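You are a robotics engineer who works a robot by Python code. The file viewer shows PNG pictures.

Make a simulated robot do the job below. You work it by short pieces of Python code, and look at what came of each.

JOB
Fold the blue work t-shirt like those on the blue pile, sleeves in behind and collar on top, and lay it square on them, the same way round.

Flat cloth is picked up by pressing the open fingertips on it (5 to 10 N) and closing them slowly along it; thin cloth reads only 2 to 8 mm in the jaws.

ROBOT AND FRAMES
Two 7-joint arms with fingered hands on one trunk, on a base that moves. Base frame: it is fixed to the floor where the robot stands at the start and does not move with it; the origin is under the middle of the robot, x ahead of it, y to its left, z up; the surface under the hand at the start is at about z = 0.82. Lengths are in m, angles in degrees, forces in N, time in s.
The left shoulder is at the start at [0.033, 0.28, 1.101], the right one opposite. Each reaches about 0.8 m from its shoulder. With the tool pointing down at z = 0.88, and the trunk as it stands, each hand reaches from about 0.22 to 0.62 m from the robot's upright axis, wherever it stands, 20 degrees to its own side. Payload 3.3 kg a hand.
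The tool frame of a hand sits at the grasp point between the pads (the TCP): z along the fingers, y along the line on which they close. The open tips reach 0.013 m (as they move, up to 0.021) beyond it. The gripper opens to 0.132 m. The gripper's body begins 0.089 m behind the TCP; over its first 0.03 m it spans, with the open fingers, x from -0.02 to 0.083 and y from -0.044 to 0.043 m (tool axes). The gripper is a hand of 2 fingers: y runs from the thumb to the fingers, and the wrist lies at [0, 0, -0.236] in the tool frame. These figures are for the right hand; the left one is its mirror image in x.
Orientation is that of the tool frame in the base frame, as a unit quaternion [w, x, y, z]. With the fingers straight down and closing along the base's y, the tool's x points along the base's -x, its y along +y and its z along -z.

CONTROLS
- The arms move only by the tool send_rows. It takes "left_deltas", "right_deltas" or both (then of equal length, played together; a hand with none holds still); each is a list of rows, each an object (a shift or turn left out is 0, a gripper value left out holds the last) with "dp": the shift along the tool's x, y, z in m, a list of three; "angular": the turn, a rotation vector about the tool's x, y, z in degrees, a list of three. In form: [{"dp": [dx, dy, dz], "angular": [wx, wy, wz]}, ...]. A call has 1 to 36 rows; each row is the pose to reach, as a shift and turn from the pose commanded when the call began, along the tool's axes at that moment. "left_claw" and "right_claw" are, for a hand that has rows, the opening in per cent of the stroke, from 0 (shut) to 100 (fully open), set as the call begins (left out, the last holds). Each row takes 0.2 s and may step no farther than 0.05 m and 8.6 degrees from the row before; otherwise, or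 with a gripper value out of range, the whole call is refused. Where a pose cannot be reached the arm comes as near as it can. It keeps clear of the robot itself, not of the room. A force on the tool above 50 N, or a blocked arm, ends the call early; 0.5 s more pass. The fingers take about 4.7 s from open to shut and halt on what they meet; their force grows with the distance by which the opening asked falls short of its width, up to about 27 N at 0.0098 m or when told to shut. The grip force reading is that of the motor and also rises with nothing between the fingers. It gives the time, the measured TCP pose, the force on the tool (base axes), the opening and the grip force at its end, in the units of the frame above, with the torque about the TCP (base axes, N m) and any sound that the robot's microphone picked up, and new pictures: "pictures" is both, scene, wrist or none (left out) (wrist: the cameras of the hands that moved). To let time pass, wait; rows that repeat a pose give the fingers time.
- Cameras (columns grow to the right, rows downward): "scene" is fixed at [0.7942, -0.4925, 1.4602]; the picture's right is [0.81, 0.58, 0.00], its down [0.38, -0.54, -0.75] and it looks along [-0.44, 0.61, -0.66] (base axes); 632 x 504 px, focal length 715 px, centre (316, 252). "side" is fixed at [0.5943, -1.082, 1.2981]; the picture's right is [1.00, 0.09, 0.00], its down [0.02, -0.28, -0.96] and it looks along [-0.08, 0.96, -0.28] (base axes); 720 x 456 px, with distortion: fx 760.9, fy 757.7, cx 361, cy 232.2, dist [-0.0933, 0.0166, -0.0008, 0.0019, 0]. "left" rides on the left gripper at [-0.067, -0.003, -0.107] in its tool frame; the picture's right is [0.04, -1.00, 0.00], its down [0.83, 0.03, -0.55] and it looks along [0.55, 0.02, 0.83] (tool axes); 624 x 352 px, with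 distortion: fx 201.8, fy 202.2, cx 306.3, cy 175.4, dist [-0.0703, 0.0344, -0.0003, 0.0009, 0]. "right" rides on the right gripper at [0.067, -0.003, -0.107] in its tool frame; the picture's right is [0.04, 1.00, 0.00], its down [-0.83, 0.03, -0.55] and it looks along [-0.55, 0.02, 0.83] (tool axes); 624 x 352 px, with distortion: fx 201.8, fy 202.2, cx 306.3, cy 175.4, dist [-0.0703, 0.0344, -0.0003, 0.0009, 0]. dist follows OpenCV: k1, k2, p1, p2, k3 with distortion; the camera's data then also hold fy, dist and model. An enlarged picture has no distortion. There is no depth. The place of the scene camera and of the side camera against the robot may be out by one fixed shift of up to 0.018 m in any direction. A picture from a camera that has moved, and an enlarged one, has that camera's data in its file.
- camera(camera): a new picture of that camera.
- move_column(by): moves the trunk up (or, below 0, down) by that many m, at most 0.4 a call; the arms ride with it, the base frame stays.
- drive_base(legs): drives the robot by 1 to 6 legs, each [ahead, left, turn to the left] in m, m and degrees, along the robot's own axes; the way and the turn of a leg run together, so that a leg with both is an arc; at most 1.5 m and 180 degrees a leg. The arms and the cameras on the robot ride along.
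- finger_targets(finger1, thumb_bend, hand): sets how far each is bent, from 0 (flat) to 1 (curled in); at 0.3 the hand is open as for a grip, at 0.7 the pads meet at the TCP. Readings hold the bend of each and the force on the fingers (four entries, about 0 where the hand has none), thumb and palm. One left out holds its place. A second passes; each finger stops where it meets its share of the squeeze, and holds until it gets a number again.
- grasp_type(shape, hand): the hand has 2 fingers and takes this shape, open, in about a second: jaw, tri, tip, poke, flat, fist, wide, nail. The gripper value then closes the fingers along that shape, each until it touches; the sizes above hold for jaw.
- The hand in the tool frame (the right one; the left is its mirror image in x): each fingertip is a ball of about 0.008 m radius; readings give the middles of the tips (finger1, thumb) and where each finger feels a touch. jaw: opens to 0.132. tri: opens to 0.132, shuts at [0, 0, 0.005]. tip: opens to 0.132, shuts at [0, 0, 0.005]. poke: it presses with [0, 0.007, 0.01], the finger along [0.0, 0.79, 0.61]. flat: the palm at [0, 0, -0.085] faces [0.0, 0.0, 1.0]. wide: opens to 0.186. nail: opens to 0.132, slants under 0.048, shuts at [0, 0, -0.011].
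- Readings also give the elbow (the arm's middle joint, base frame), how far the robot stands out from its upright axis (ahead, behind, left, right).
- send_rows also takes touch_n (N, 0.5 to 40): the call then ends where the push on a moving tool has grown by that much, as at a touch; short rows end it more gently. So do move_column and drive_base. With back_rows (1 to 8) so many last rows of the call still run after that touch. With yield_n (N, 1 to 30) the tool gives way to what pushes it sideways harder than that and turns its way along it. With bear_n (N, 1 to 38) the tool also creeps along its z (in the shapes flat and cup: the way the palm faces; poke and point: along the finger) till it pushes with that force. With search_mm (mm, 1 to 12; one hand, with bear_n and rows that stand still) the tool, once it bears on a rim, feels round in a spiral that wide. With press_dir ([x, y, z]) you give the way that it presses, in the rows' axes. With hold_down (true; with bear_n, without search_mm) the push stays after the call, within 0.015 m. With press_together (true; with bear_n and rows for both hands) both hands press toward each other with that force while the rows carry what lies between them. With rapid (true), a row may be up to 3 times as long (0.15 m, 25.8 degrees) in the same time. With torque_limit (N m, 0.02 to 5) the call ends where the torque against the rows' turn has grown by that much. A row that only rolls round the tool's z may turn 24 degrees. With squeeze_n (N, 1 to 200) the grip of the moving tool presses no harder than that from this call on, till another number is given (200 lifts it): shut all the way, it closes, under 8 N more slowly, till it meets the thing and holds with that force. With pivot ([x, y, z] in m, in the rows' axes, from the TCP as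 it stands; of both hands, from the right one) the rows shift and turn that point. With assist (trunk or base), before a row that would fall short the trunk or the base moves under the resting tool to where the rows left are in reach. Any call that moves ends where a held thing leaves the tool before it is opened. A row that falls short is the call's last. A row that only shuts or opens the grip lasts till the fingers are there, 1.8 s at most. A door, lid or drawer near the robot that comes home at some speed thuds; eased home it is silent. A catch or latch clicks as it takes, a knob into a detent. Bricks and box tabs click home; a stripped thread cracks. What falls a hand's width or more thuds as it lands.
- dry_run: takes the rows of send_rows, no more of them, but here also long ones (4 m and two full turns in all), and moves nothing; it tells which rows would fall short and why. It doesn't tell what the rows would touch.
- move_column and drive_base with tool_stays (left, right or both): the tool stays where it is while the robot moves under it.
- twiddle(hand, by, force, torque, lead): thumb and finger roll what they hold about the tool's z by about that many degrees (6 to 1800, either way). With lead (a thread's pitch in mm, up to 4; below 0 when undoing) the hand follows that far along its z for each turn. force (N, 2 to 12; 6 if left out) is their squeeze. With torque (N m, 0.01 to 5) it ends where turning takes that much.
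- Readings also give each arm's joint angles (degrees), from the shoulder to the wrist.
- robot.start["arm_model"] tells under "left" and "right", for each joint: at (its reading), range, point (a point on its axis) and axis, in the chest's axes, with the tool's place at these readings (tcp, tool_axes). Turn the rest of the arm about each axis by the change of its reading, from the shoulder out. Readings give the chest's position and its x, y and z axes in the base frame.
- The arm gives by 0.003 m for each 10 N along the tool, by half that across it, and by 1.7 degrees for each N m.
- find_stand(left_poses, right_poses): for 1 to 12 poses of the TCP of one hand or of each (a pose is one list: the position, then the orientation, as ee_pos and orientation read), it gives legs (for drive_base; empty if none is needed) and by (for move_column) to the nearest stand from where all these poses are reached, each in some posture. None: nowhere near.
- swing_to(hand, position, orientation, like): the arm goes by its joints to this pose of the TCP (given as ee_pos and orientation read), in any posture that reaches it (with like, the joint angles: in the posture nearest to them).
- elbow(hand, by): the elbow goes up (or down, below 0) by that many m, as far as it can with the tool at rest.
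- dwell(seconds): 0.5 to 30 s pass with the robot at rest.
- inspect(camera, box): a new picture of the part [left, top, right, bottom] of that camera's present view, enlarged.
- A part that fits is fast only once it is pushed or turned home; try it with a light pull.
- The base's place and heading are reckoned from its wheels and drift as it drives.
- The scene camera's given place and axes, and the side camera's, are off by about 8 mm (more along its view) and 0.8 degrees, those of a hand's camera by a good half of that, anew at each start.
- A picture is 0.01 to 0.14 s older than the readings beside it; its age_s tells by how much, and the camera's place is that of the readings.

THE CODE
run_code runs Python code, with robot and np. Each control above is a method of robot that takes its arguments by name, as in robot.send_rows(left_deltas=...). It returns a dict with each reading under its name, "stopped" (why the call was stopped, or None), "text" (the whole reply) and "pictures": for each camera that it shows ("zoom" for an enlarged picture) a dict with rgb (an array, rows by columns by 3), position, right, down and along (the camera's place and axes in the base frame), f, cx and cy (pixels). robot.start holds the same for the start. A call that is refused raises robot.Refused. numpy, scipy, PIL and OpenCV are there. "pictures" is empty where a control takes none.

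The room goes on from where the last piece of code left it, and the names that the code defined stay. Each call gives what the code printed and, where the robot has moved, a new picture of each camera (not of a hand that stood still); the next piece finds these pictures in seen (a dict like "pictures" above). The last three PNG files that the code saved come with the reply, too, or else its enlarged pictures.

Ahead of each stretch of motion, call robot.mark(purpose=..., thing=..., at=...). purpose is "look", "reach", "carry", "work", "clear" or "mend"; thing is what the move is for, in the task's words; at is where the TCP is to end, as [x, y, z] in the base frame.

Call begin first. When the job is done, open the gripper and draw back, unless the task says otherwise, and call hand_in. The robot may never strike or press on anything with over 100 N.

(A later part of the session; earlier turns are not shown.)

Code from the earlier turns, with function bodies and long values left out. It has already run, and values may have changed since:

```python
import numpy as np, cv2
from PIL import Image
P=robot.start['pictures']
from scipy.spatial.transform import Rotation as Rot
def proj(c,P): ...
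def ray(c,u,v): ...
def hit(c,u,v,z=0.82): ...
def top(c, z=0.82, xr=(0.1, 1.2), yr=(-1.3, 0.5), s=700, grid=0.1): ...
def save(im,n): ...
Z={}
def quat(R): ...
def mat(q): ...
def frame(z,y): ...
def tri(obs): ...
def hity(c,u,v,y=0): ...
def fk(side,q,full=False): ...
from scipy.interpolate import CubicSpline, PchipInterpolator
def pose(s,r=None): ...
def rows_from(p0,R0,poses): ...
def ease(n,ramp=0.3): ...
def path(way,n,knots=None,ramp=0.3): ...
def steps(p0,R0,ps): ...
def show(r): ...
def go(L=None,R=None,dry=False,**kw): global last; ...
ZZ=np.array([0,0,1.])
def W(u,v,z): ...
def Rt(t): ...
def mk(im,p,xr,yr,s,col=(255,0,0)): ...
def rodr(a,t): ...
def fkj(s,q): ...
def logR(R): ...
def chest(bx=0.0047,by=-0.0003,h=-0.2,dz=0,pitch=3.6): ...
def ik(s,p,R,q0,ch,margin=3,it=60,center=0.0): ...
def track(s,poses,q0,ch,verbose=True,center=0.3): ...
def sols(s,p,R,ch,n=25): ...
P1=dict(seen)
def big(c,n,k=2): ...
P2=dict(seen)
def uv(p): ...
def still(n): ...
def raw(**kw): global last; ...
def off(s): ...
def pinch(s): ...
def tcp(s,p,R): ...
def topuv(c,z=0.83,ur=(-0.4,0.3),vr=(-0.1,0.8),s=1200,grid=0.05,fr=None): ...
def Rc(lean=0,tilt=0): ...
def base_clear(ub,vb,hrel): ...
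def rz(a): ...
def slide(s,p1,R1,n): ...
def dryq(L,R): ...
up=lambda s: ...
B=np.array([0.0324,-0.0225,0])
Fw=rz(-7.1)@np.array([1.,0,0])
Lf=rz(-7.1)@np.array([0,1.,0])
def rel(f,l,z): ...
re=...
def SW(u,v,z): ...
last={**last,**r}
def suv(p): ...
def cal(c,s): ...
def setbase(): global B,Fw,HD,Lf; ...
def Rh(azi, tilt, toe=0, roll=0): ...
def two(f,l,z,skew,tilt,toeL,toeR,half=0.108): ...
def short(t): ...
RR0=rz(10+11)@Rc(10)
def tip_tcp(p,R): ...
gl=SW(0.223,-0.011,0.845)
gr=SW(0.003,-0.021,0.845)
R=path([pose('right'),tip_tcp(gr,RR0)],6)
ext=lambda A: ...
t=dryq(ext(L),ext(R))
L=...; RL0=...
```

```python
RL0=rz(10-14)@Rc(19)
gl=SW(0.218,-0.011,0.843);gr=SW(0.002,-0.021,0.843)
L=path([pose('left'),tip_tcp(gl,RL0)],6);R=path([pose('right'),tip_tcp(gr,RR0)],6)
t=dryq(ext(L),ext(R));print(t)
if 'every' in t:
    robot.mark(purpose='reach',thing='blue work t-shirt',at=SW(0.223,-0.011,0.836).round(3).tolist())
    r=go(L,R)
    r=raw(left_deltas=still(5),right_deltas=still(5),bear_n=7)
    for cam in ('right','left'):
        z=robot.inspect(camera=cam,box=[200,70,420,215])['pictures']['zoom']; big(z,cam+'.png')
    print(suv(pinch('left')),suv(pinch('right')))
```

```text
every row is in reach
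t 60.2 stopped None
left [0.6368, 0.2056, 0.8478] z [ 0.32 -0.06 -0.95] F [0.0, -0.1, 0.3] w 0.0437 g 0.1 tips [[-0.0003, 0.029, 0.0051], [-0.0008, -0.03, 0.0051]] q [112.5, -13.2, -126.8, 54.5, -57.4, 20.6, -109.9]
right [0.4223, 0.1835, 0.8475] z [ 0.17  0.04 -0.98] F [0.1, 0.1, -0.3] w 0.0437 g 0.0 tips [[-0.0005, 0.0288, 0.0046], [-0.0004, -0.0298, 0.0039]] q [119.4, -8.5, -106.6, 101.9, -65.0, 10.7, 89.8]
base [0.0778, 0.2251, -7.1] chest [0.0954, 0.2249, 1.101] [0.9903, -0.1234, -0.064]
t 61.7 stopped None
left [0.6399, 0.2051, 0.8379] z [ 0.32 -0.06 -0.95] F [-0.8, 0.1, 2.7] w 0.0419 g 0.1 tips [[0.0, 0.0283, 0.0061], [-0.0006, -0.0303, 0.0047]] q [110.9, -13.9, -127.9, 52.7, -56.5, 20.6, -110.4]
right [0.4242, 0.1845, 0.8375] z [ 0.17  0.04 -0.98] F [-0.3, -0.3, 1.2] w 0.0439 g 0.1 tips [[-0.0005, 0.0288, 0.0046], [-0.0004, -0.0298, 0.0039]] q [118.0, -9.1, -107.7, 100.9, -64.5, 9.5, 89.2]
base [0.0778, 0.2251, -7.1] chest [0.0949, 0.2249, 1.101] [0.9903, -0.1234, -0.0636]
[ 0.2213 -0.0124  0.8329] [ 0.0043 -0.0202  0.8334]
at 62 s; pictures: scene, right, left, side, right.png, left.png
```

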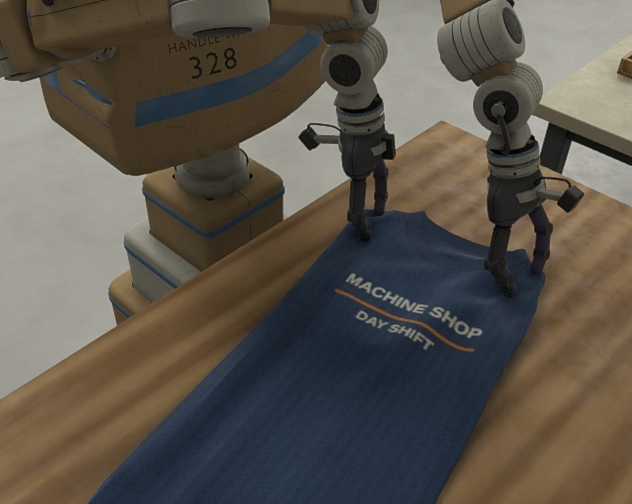

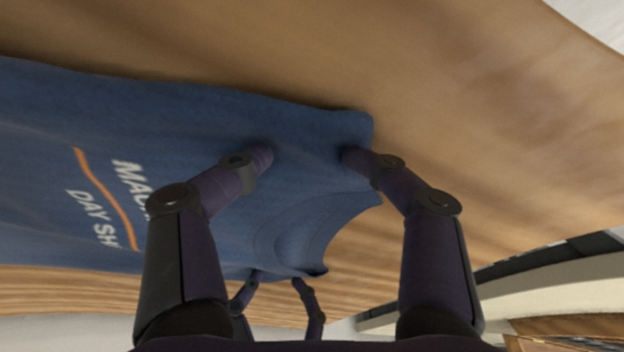

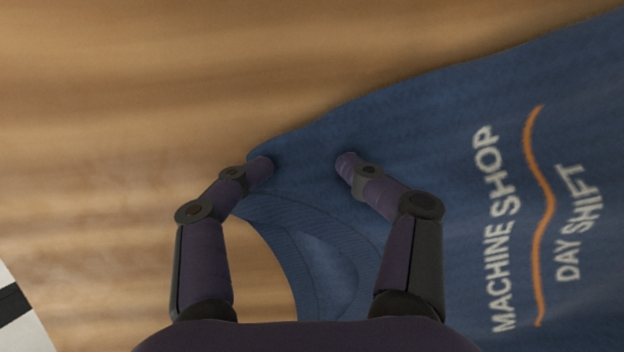

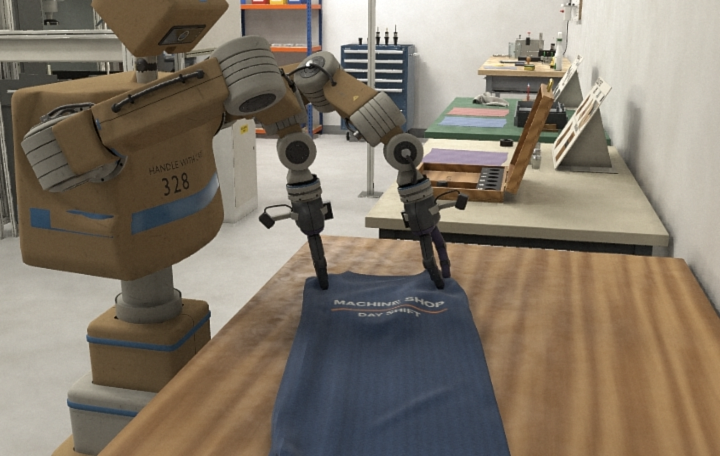

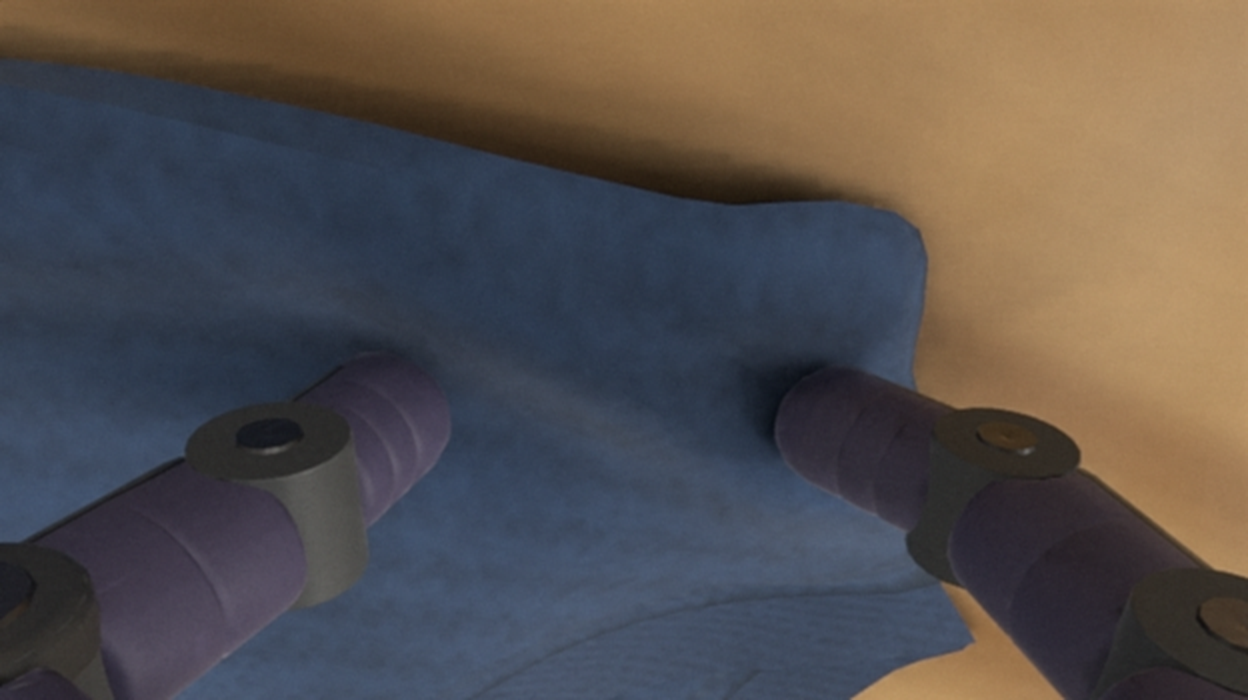

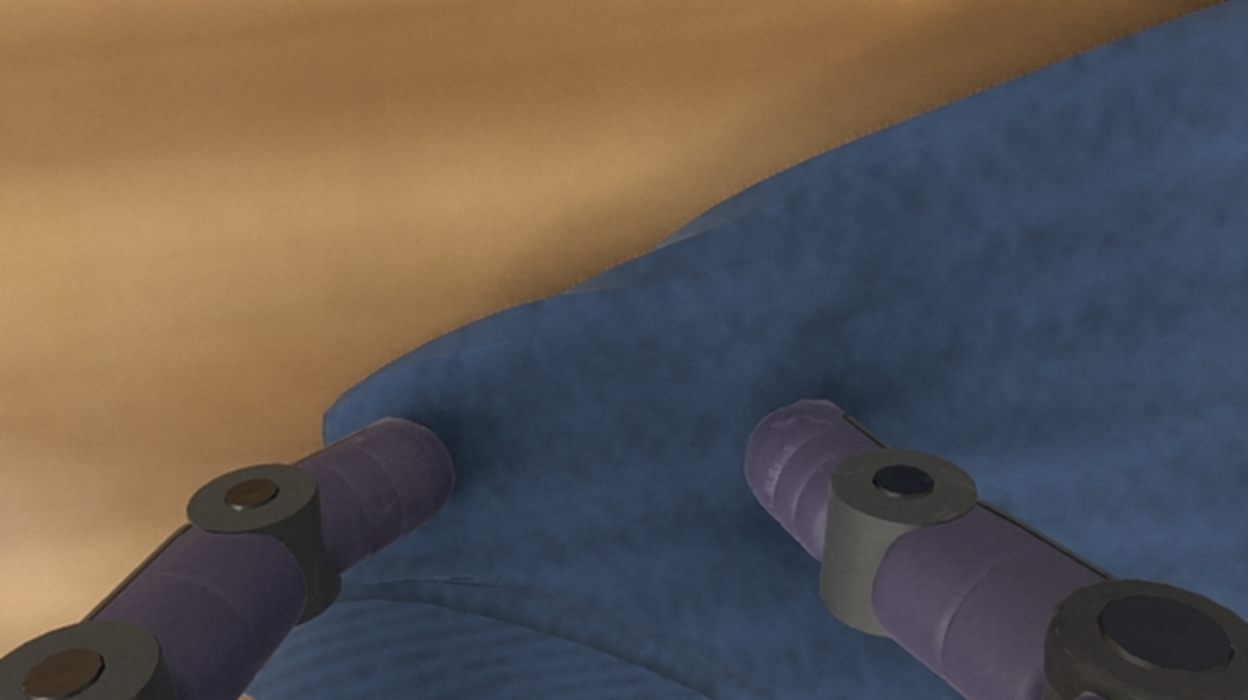

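```python
robot.mark(purpose='work',thing='blue work t-shirt',at=SW(0.223,-0.011,0.836).round(3).tolist())
r=raw(left_deltas=still(4),right_deltas=still(4),bear_n=8)
if min(r['left_force'][2],r['right_force'][2])>5:
    r=raw(left_deltas=still(9),right_deltas=still(9),bear_n=8,left_claw=0,right_claw=0)
    for cam in ('right','left'):
        z=robot.inspect(camera=cam,box=[200,70,420,215])['pictures']['zoom']; big(z,cam+'.png')
    z=robot.inspect(camera='scene',box=[330,170,580,330])['pictures']['zoom']; big(z,'b.png')
    print(suv(pinch('left')),suv(pinch('right')))
```

```text
t 63.0 stopped None
left [0.6406, 0.2049, 0.8373] z [ 0.32 -0.07 -0.94] F [-2.3, -0.1, 8.1] w 0.0412 g 0.1 tips [[-0.0002, 0.0288, 0.0051], [0.0, -0.0291, 0.0043]] q [110.5, -13.9, -128.2, 52.0, -56.1, 20.9, -110.7]
right [0.4243, 0.1838, 0.8371] z [ 0.17  0.03 -0.99] F [-1.0, -1.1, 8.6] w 0.0407 g 0.0 tips [[0.0, 0.0292, 0.0057], [-0.0001, -0.029, 0.0051]] q [117.8, -9.2, -107.9, 100.4, -64.5, 9.8, 88.8]
base [0.0777, 0.2251, -7.1] chest [0.0934, 0.225, 1.1012] [0.9904, -0.1234, -0.0622]
t 67.4 stopped None
left [0.6418, 0.2046, 0.8359] z [ 0.32 -0.06 -0.95] F [-2.7, -0.2, 7.8] w 0.011 g 27.0 tips [[0.0008, -0.0005, 0.0015], [-0.0003, -0.0172, 0.0024]] q [110.3, -14.2, -128.5, 51.3, -56.0, 21.1, -110.9]
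right [0.4252, 0.184, 0.836] z [ 0.17  0.04 -0.98] F [0.8, -1.0, 8.5] w 0.0115 g 26.9 tips [[0.0004, -0.0026, 0.003], [0.0003, -0.0214, 0.004]] q [117.6, -9.1, -107.9, 100.4, -64.4, 9.4, 88.8]
base [0.0777, 0.2251, -7.1] chest [0.0938, 0.225, 1.1011] [0.9904, -0.1234, -0.0626]
[ 0.2196 -0.0203  0.834 ] [ 0.0066 -0.0322  0.8326]
at 67 s; pictures: scene, right, left, side, right.png, left.png, b.png
```

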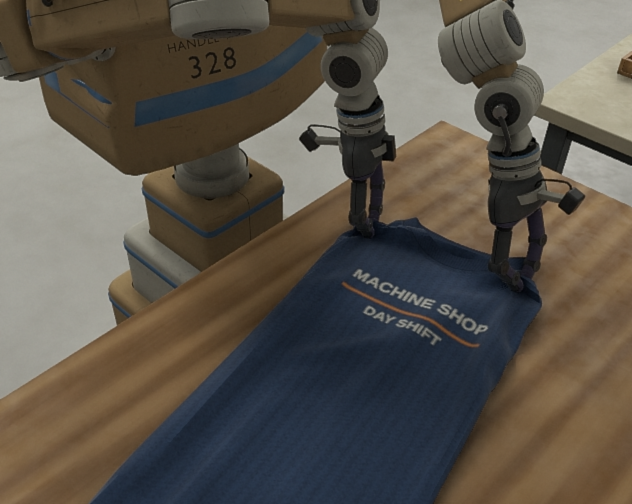

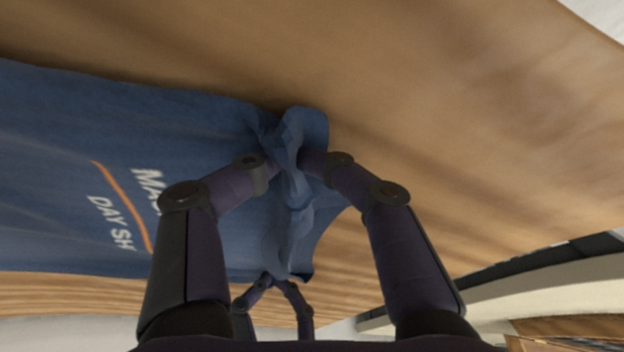

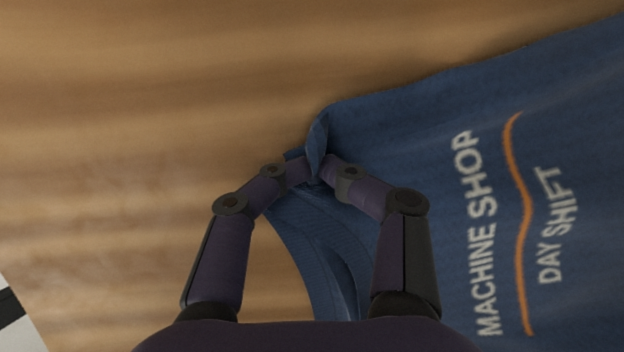

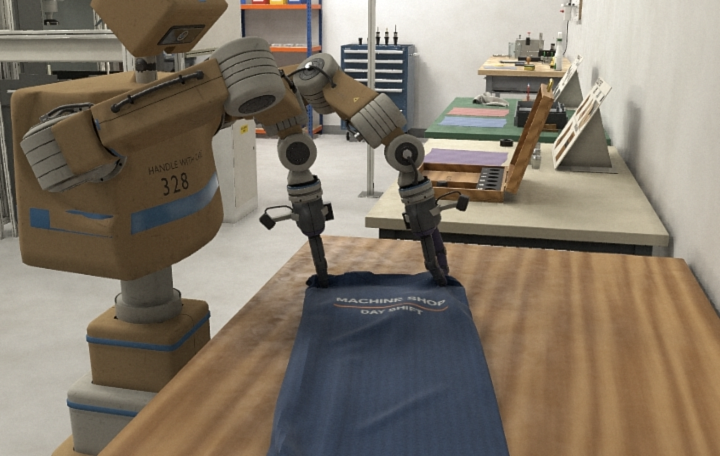

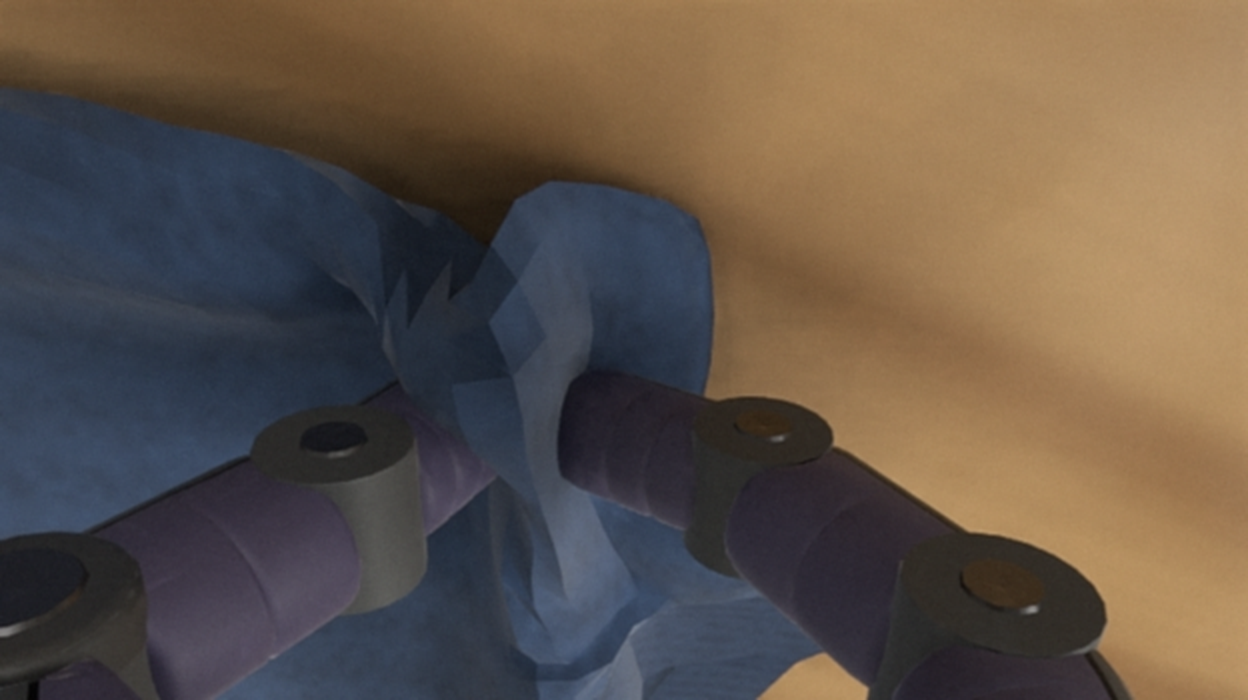

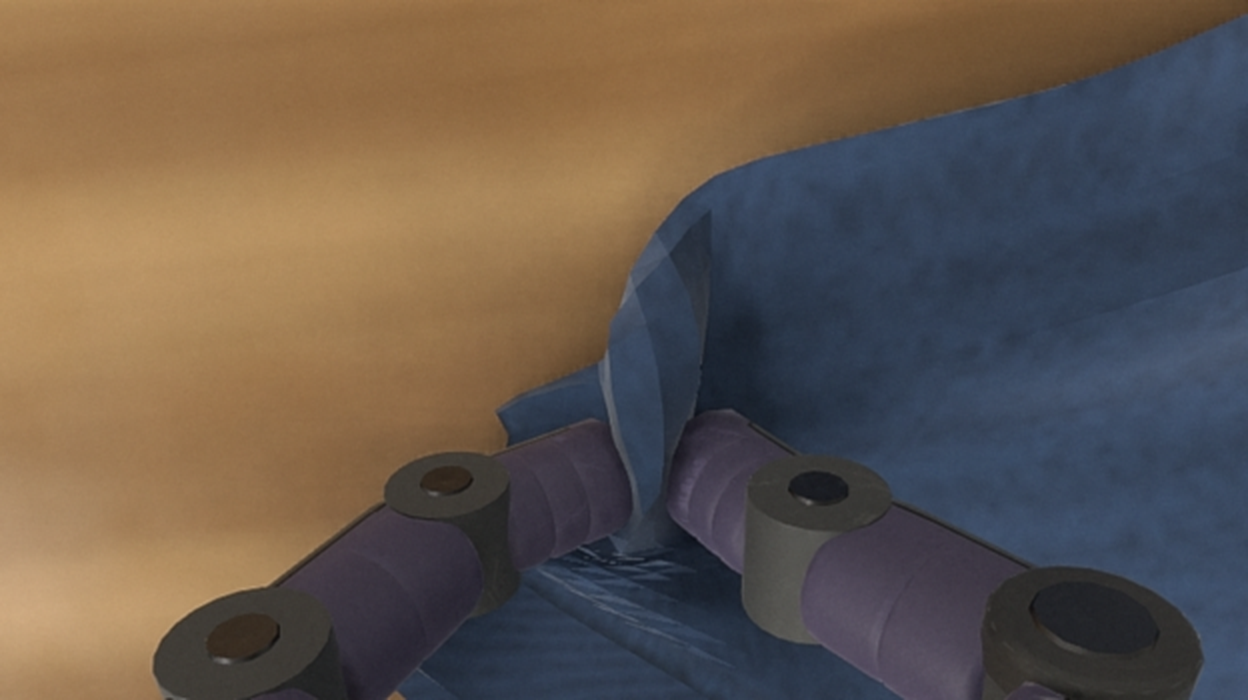

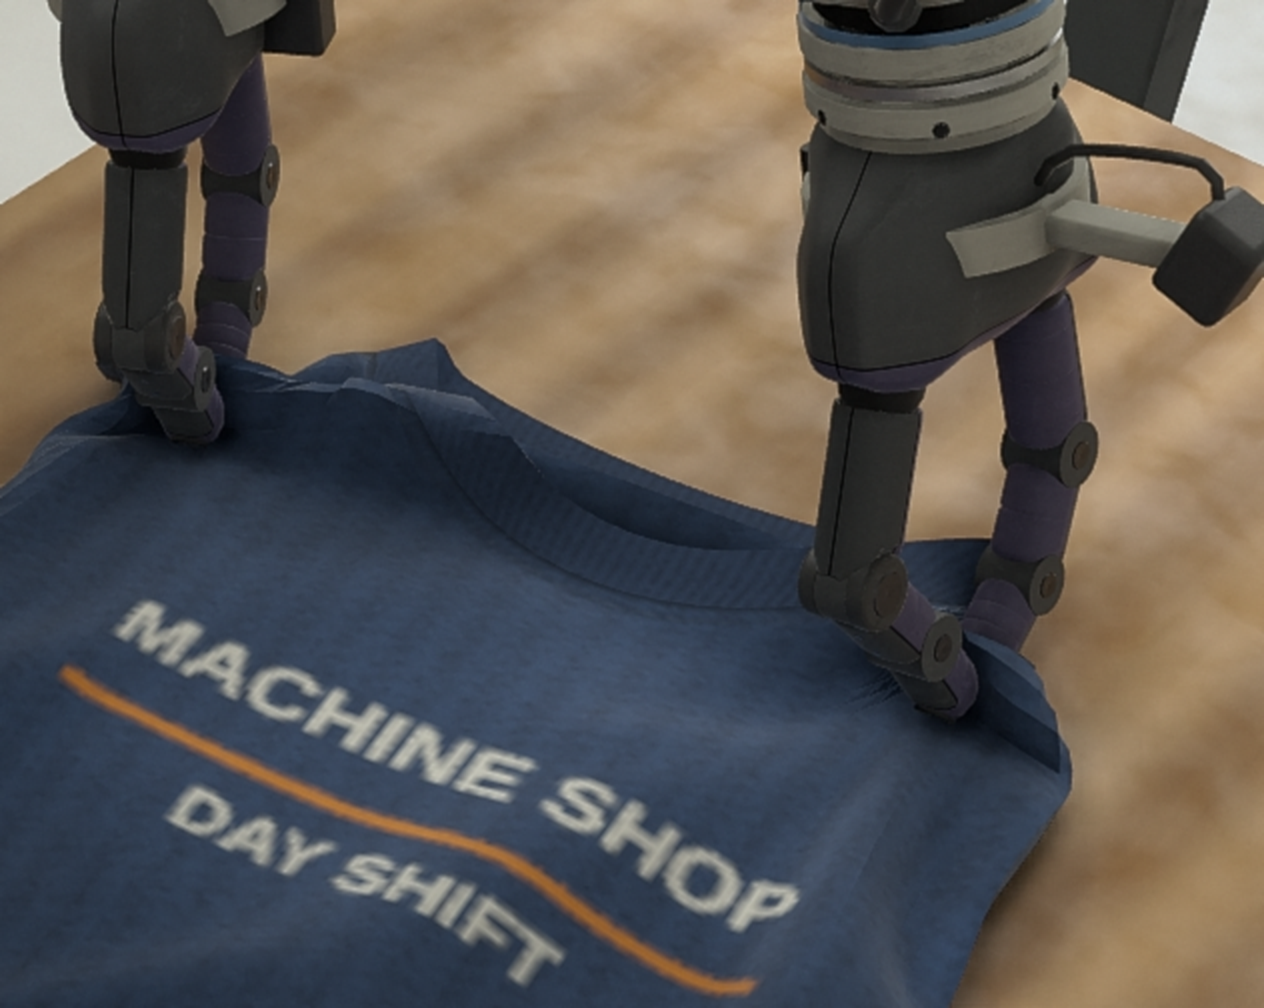

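```python
setbase()
def hold(c,azi,tilt,toeL,toeR,rollL=10,rollR=-8,half=0.109,dh=0.0):
    w=rz(azi)@np.array([0,1.,0])
    return tcp('left',c+half*w+dh*ZZ,Rh(azi,tilt,toeL,rollL)),tcp('right',c-half*w-dh*ZZ,Rh(azi,tilt,toeR,rollR))
def pair_path(keys,n,ramp=0.25,knots=None):
    # keys: rows of (cx,cy,cz,azi,tilt,toeL,toeR,rollL,rollR,half,dh)
    K=np.array(keys,float)
    if knots is None:
        d=np.linalg.norm(np.diff(K[:,:3],axis=0),axis=1)+1e-3;knots=np.r_[0,np.cumsum(d)]/d.sum()
    f=PchipInterpolator(knots,K);out=[]
    for s in np.clip(ease(n,ramp),0,1):
        k=f(s);out.append(hold(k[:3],*k[3:]))
    return [o[0] for o in out],[o[1] for o in out]
pa,pb=pinch('left'),pinch('right');c0_=(pa+pb)/2;az0=np.degrees(np.arctan2(*(pa-pb)[1::-1]))-90
print(az0,np.linalg.norm(pa-pb),(c0_-B)@Fw,(c0_-B)@Lf)
for s in ('left','right'):
    e=Rot.from_matrix(Rh(az0,0).T@pose(s)[1]).as_euler('YZX',degrees=True);print(s,e)
k0=[*c0_,az0,0,-18.5,-10,17,-8,0.1067,0]
keys=[k0,[*rel(0.452,0.025,0.90),az0+6,4,-16,-11,16,-8,0.107,0.001],
 [*rel(0.44,0.0,1.03),HD-55,16,-6,-16,14,-8,0.108,0.003],
 [*rel(0.44,-0.01,1.20),HD-28,38,8,-24,12,-8,0.109,0.004],
 [*rel(0.45,0.0,1.39),HD-8,57,15,-30,10,-8,0.109,0.005]]
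L,R=pair_path(keys,30)
print(steps(*pose('left'),L),steps(*pose('right'),R),steps(*pose('left'),L[:1]),steps(*pose('right'),R[:1]))
print(dryq(L,R))
```

```text
-83.69727990294061 0.2133460505913551 0.45830867942385733 0.015795699228499563
left [-19.81860176  16.47450831   5.95052821]
right [-10.12029616  -7.91045891  -1.0713037 ]
(np.float64(0.02501618518533714), np.float64(5.6411991495583536)) (np.float64(0.025615681036879598), np.float64(5.943373490227301)) (np.float64(0.0037169620986149516), np.float64(5.6411991495583536)) (np.float64(0.0037899463938011885), np.float64(1.239375390891457))
left hand would fall short: row 1, 2, 3, 4, 5 (row 1: the arm would meet the robot's body; short by 0.003 m and 4.0 degrees; another posture of the arm reaches the last p
at 67 s; pictures: scene, side
```

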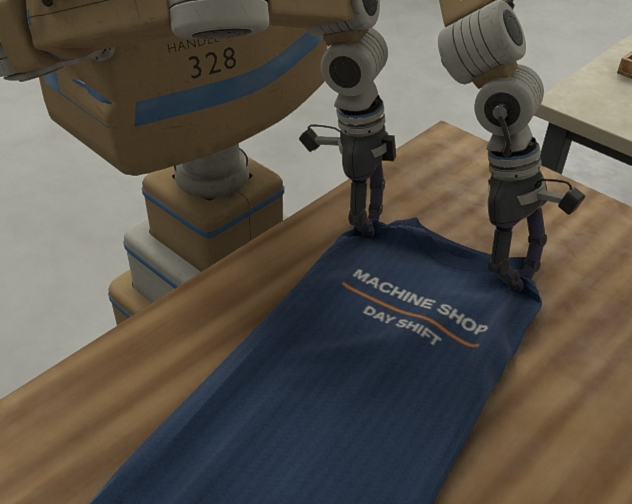

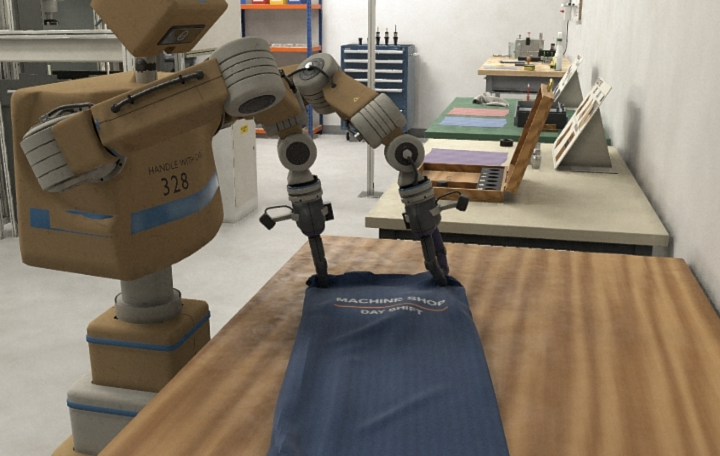

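```python
def blend(s,A,first,m):
    p,R=pose(s);dp=p-first[0];dr=Rot.from_matrix(R@first[1].T).as_rotvec();out=[]
    for i,(a,Ra) in enumerate(A):
        t=min(1,(i+1)/m);w=1-(3*t*t-2*t**3)
        out.append((a+w*dp,Rot.from_rotvec(w*dr).as_matrix()@Ra))
    return out
def plan(keys,n,m=12,**kw):
    L,R=pair_path(keys,n,**kw);f=hold(np.array(keys[0][:3]),*keys[0][3:])
    return blend('left',L,f[0],m),blend('right',R,f[1],m)
L,R=plan(keys,30,14)
print(steps(*pose('left'),L),steps(*pose('right'),R))
t=dryq(L,R);print(t)
if 'every' in t:
    robot.mark(purpose='carry',thing='blue work t-shirt',at=L[-1][0].round(3).tolist())
    r=go(L,R)
```

```text
(np.float64(0.02501618518533714), np.float64(5.305393623289344)) (np.float64(0.025654283523309798), np.float64(5.943373490227301))
every row is in reach
t 74.0 stopped None
left [0.5456, 0.2783, 1.3855] z [ 0.71 -0.46 -0.53] F [-0.3, -1.0, -0.7] w 0.0106 g 27.3 tips [[0.0002, -0.0011, 0.0015], [0.0008, -0.0168, 0.0032]] q [166.8, 11.1, -104.1, 56.1, -73.4, 35.2, -53.6]
right [0.4873, 0.0622, 1.3729] z [ 0.83  0.29 -0.47] F [1.3, 1.0, -2.7] w 0.011 g 27.3 tips [[0.0004, -0.0023, 0.0024], [0.0003, -0.0214, 0.004]] q [169.0, 21.9, -98.5, 78.0, -69.9, 27.4, -30.4]
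base [0.0778, 0.2251, -7.1] chest [0.0934, 0.225, 1.1016] [0.9904, -0.1234, -0.062]
at 74 s; pictures: scene, right, left, side
```

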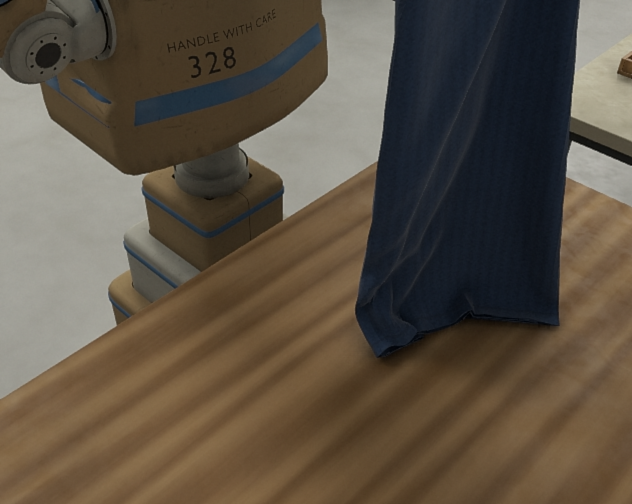

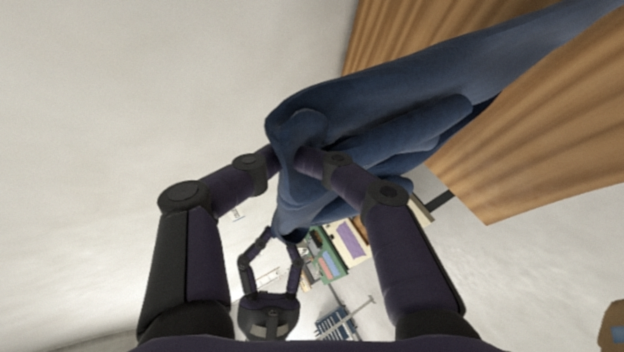

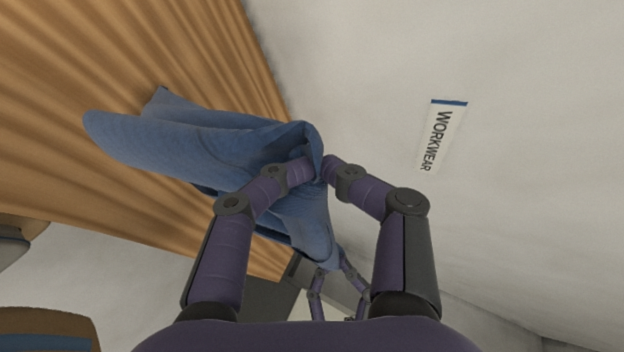

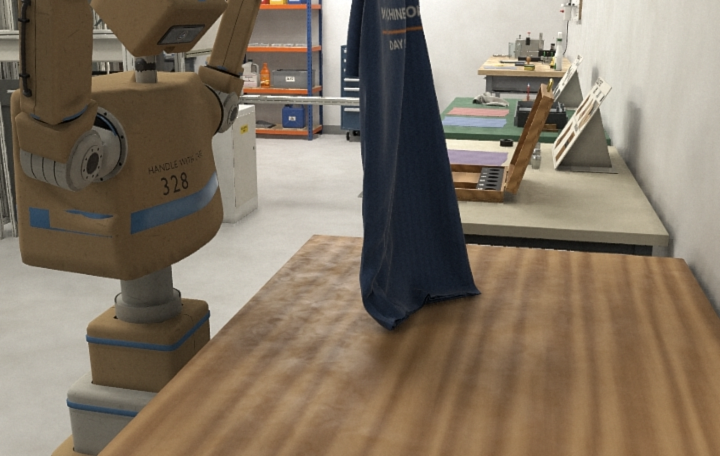

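```python
robot.mark(purpose='carry',thing='blue work t-shirt',at=(pose('left')[0]+0.15*ZZ).round(3).tolist())
r=robot.move_column(by=0.15); last={**last,**r}; show(r)
```

```text
t 76.6 stopped None
left [0.5468, 0.2781, 1.5345] z [ 0.71 -0.46 -0.53] F [-0.5, -0.7, -0.5] w 0.0106 g 27.1 tips [[0.0002, -0.0011, 0.0015], [0.0008, -0.0168, 0.0032]] q [161.9, 9.6, -102.2, 51.6, -75.7, 33.7, -57.3]
right [0.488, 0.0624, 1.522] z [ 0.83  0.29 -0.47] F [1.3, 1.2, -2.2] w 0.011 g 26.8 tips [[0.0004, -0.0023, 0.0024], [0.0003, -0.0214, 0.004]] q [156.7, 20.2, -81.5, 71.1, -83.8, 16.5, -38.9]
base [0.0778, 0.2251, -7.1] chest [0.0844, 0.226, 1.2508] [0.9922, -0.1237, -0.0161]
at 77 s; pictures: scene, right, left, side
```

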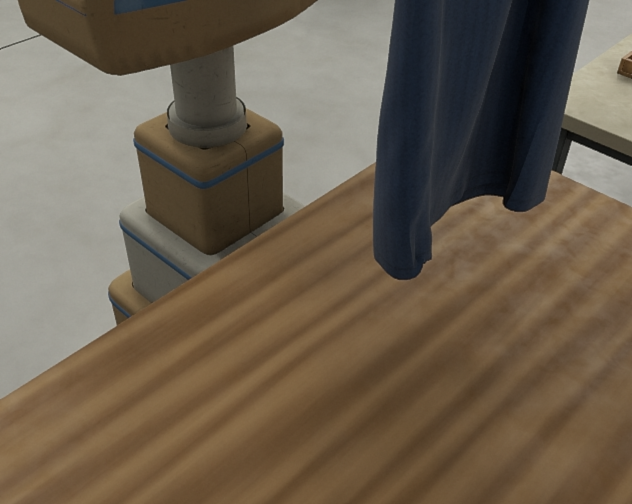

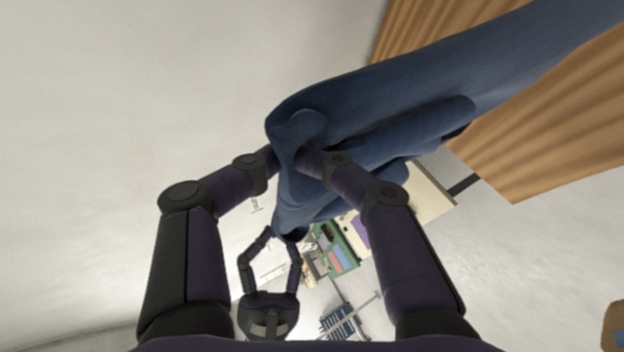

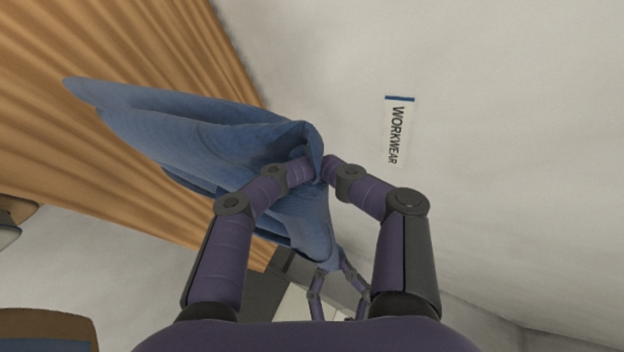

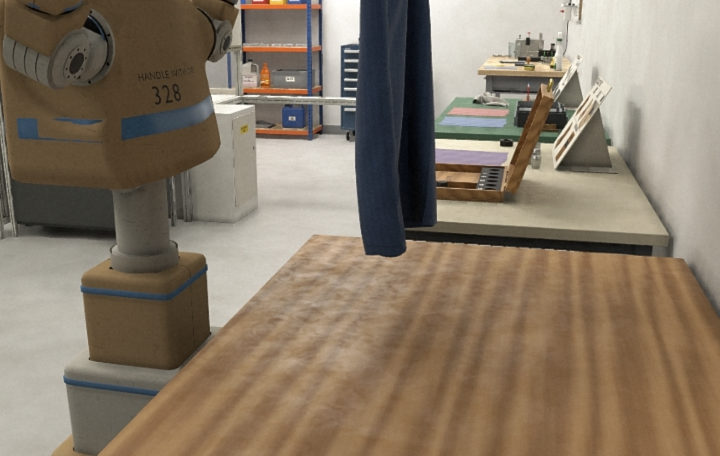

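```python
P8=dict(seen)
def bright(c,n,k=2,g=0.6):
    im=(255*(c['rgb']/255.)**g).astype(np.uint8);Image.fromarray(im).resize((im.shape[1]*k,im.shape[0]*k),Image.LANCZOS).save(n)
z=robot.inspect(camera='scene',box=[340,90,600,300])['pictures']['zoom']; bright(z,'a.png');Z['s8']=z
z=robot.inspect(camera='left',box=[40,50,340,270])['pictures']['zoom']; bright(z,'b.png');Z['l8']=z
z=robot.inspect(camera='right',box=[260,0,624,240])['pictures']['zoom']; bright(z,'c.png');Z['r8']=z
for k,a,b in [('near',(405,280),(385,257)),('far',(528,211),(424,227))]:
    p,e=tri([(P8['scene'],*a),(P8['side'],*b)]);print(k,p.round(3),np.round(e,4))
print(pinch('left'),pinch('right'))
```

```text
near [0.541 0.019 0.93 ] [0.0061 0.0061]
far [0.599 0.219 0.922] [0.0054 0.0054]
[0.55212609 0.27399719 1.54087767] [0.4966442  0.06287219 1.53070861]
at 78 s; pictures: a.png, b.png, c.png
```

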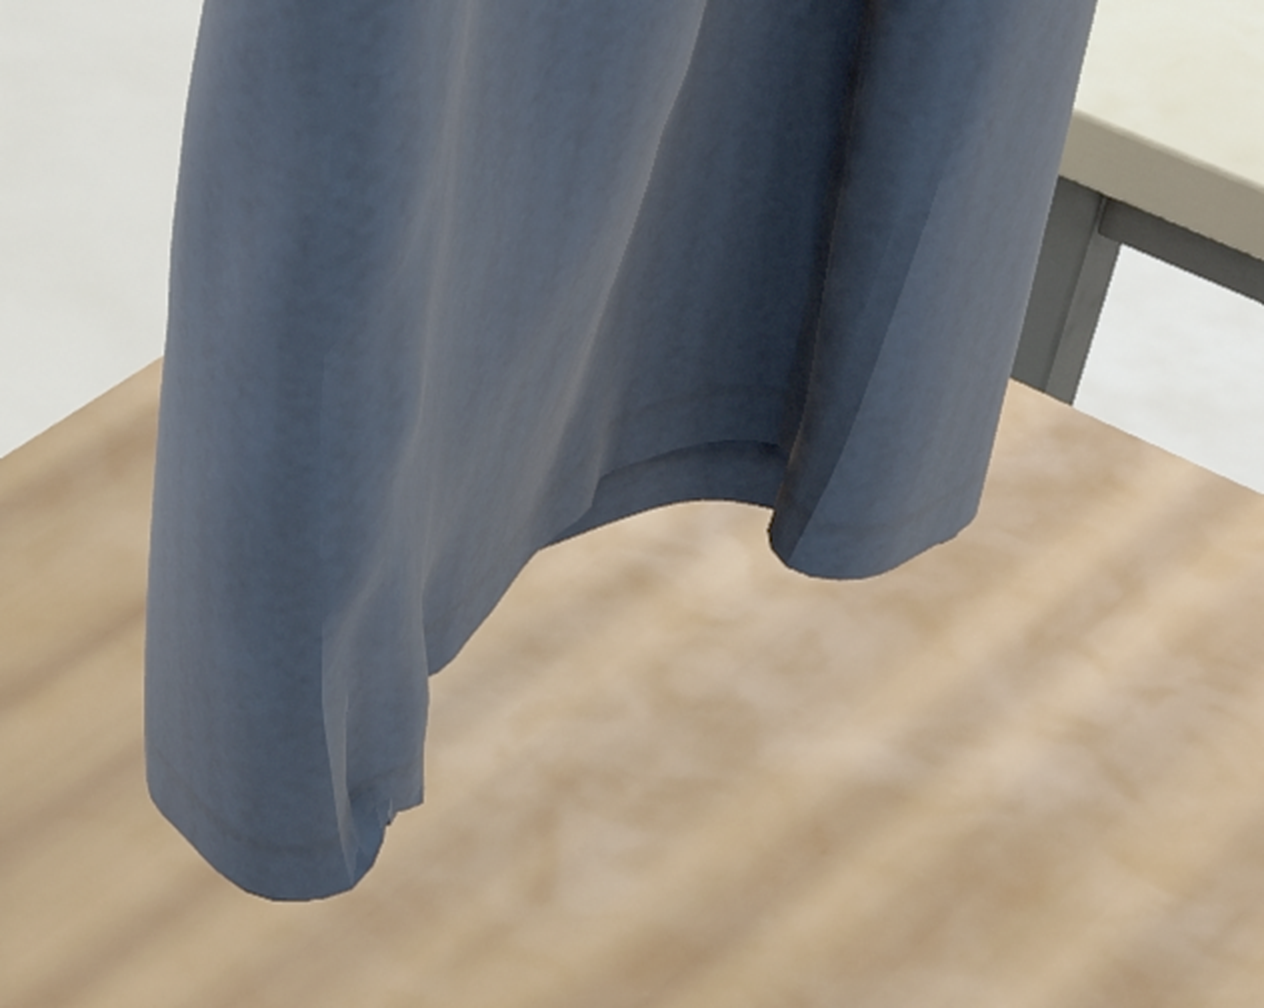

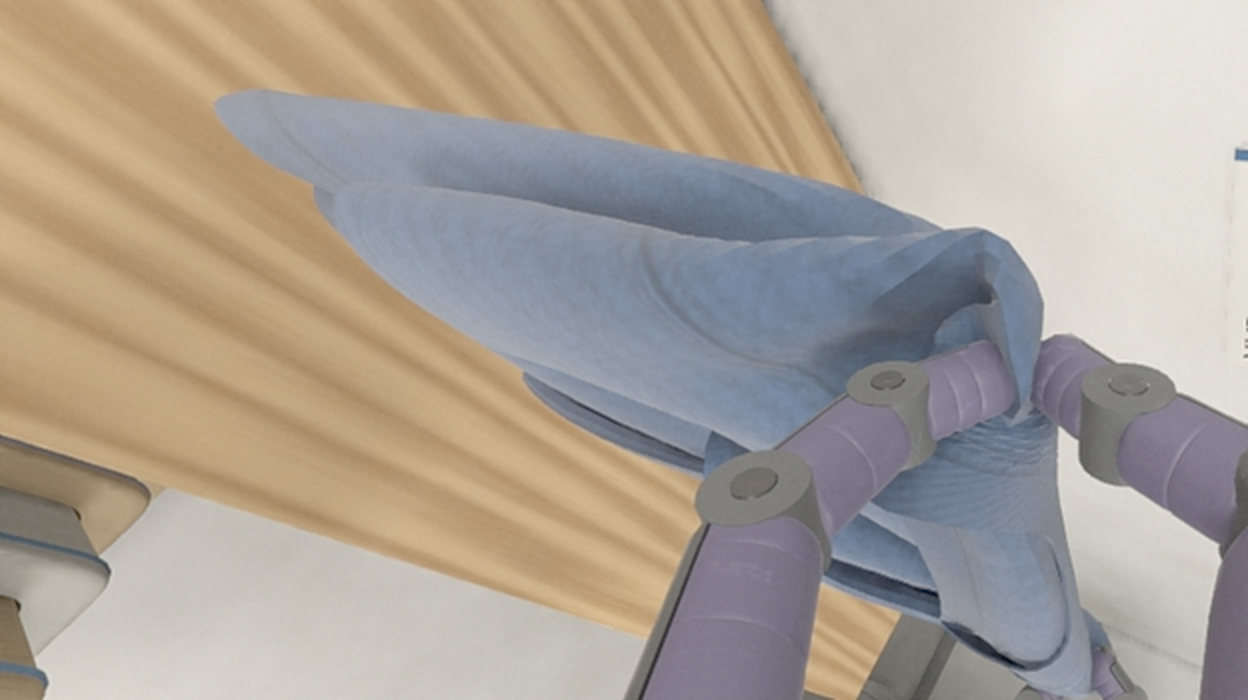

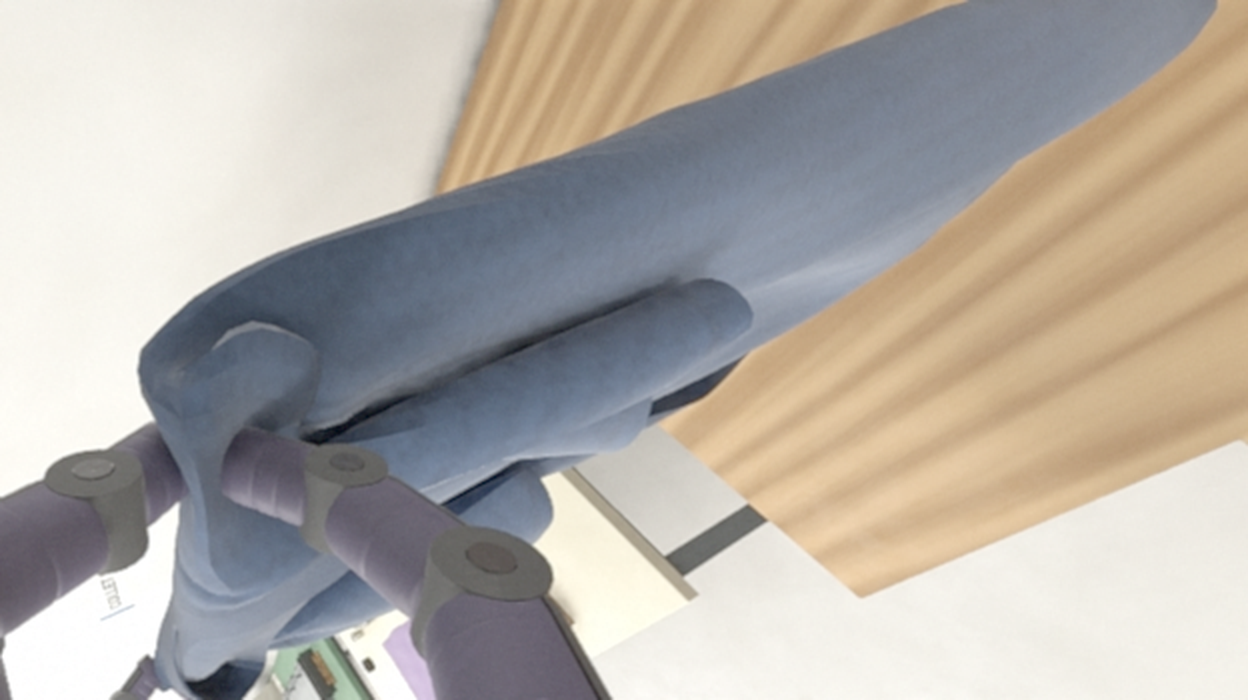

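```python
a=top(P['left'],z=0.0,xr=(-1.2,0.6),yr=(-1.8,0.6),s=400,grid=0.2)
b=top(P1['left'],z=0.0,xr=(-1.2,0.6),yr=(-1.8,0.6),s=400,grid=0.2)
save(a,'t1.png');bright(P2['left'],'a.png');bright(P2['right'],'b.png')
```

```text
at 78 s; pictures: t1.png, a.png, b.png
```

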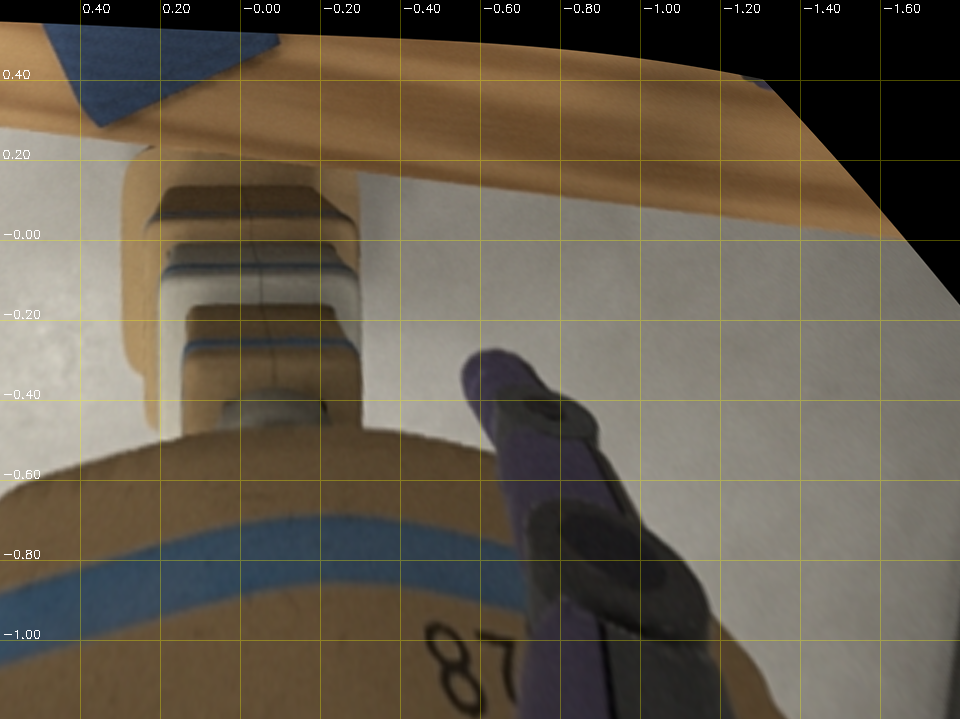

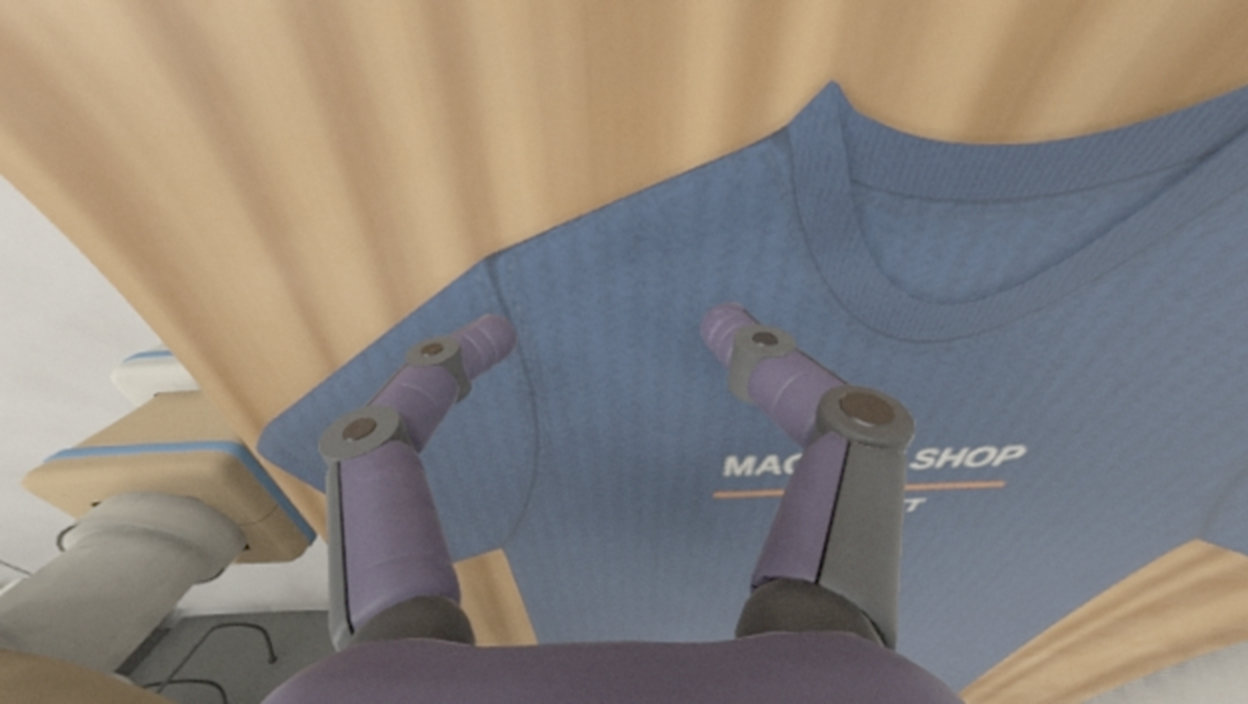

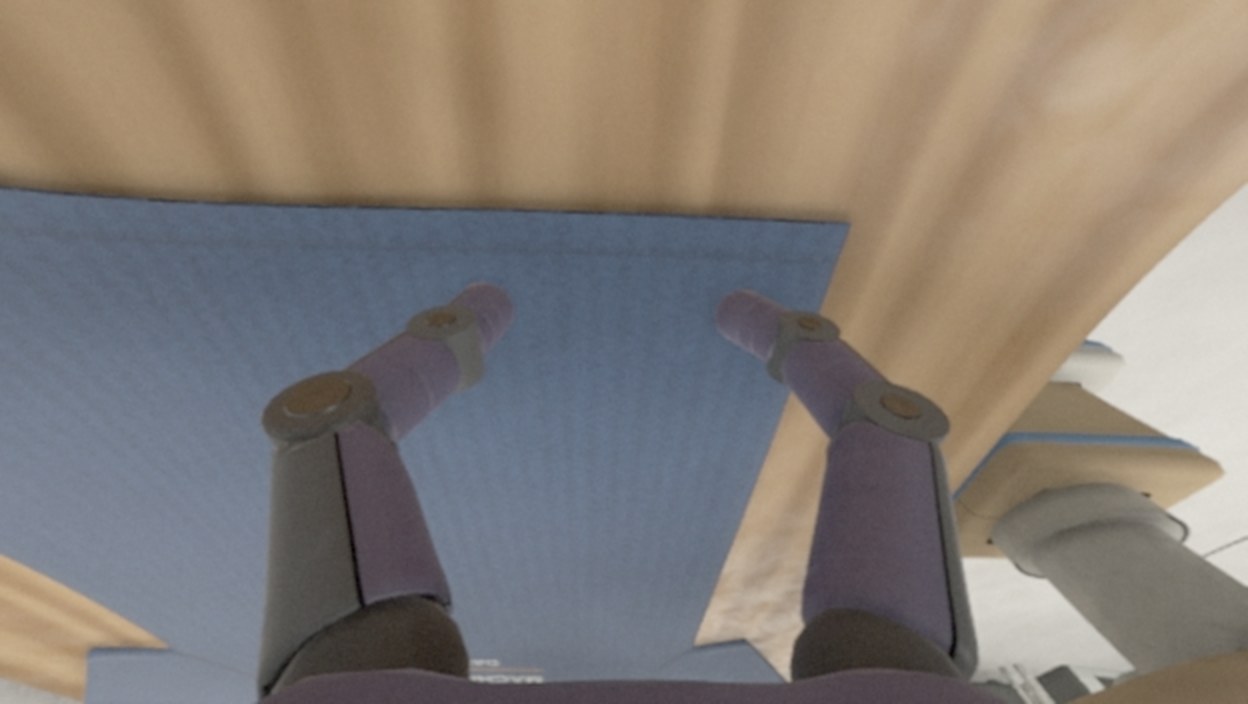

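```python
setbase()
robot.mark(purpose='carry',thing='blue work t-shirt',at=(pose('left')[0]-0.83*Lf).round(3).tolist())
r=robot.drive_base(legs=[[0.0,-0.83,0.0]]); last={**last,**r}; show(r)
```

```text
t 82.5 stopped None
left [0.4386, -0.5594, 1.5356] z [ 0.7  -0.48 -0.53] F [-0.4, -1.2, -0.6] w 0.0106 g 26.6 tips [[0.0002, -0.0011, 0.0015], [0.0008, -0.0168, 0.0032]] q [162.1, 9.8, -102.3, 51.5, -75.8, 33.8, -57.5]
right [0.3753, -0.774, 1.5225] z [ 0.84  0.27 -0.47] F [1.6, 0.7, -2.7] w 0.011 g 27.3 tips [[0.0004, -0.0023, 0.0024], [0.0003, -0.0214, 0.004]] q [156.8, 20.0, -81.6, 70.9, -83.7, 16.6, -39.0]
base [-0.0267, -0.6004, -8.3] chest [-0.0244, -0.6019, 1.2508] [0.9891, -0.1463, -0.0159]
at 83 s; pictures: scene, right, left, side
```

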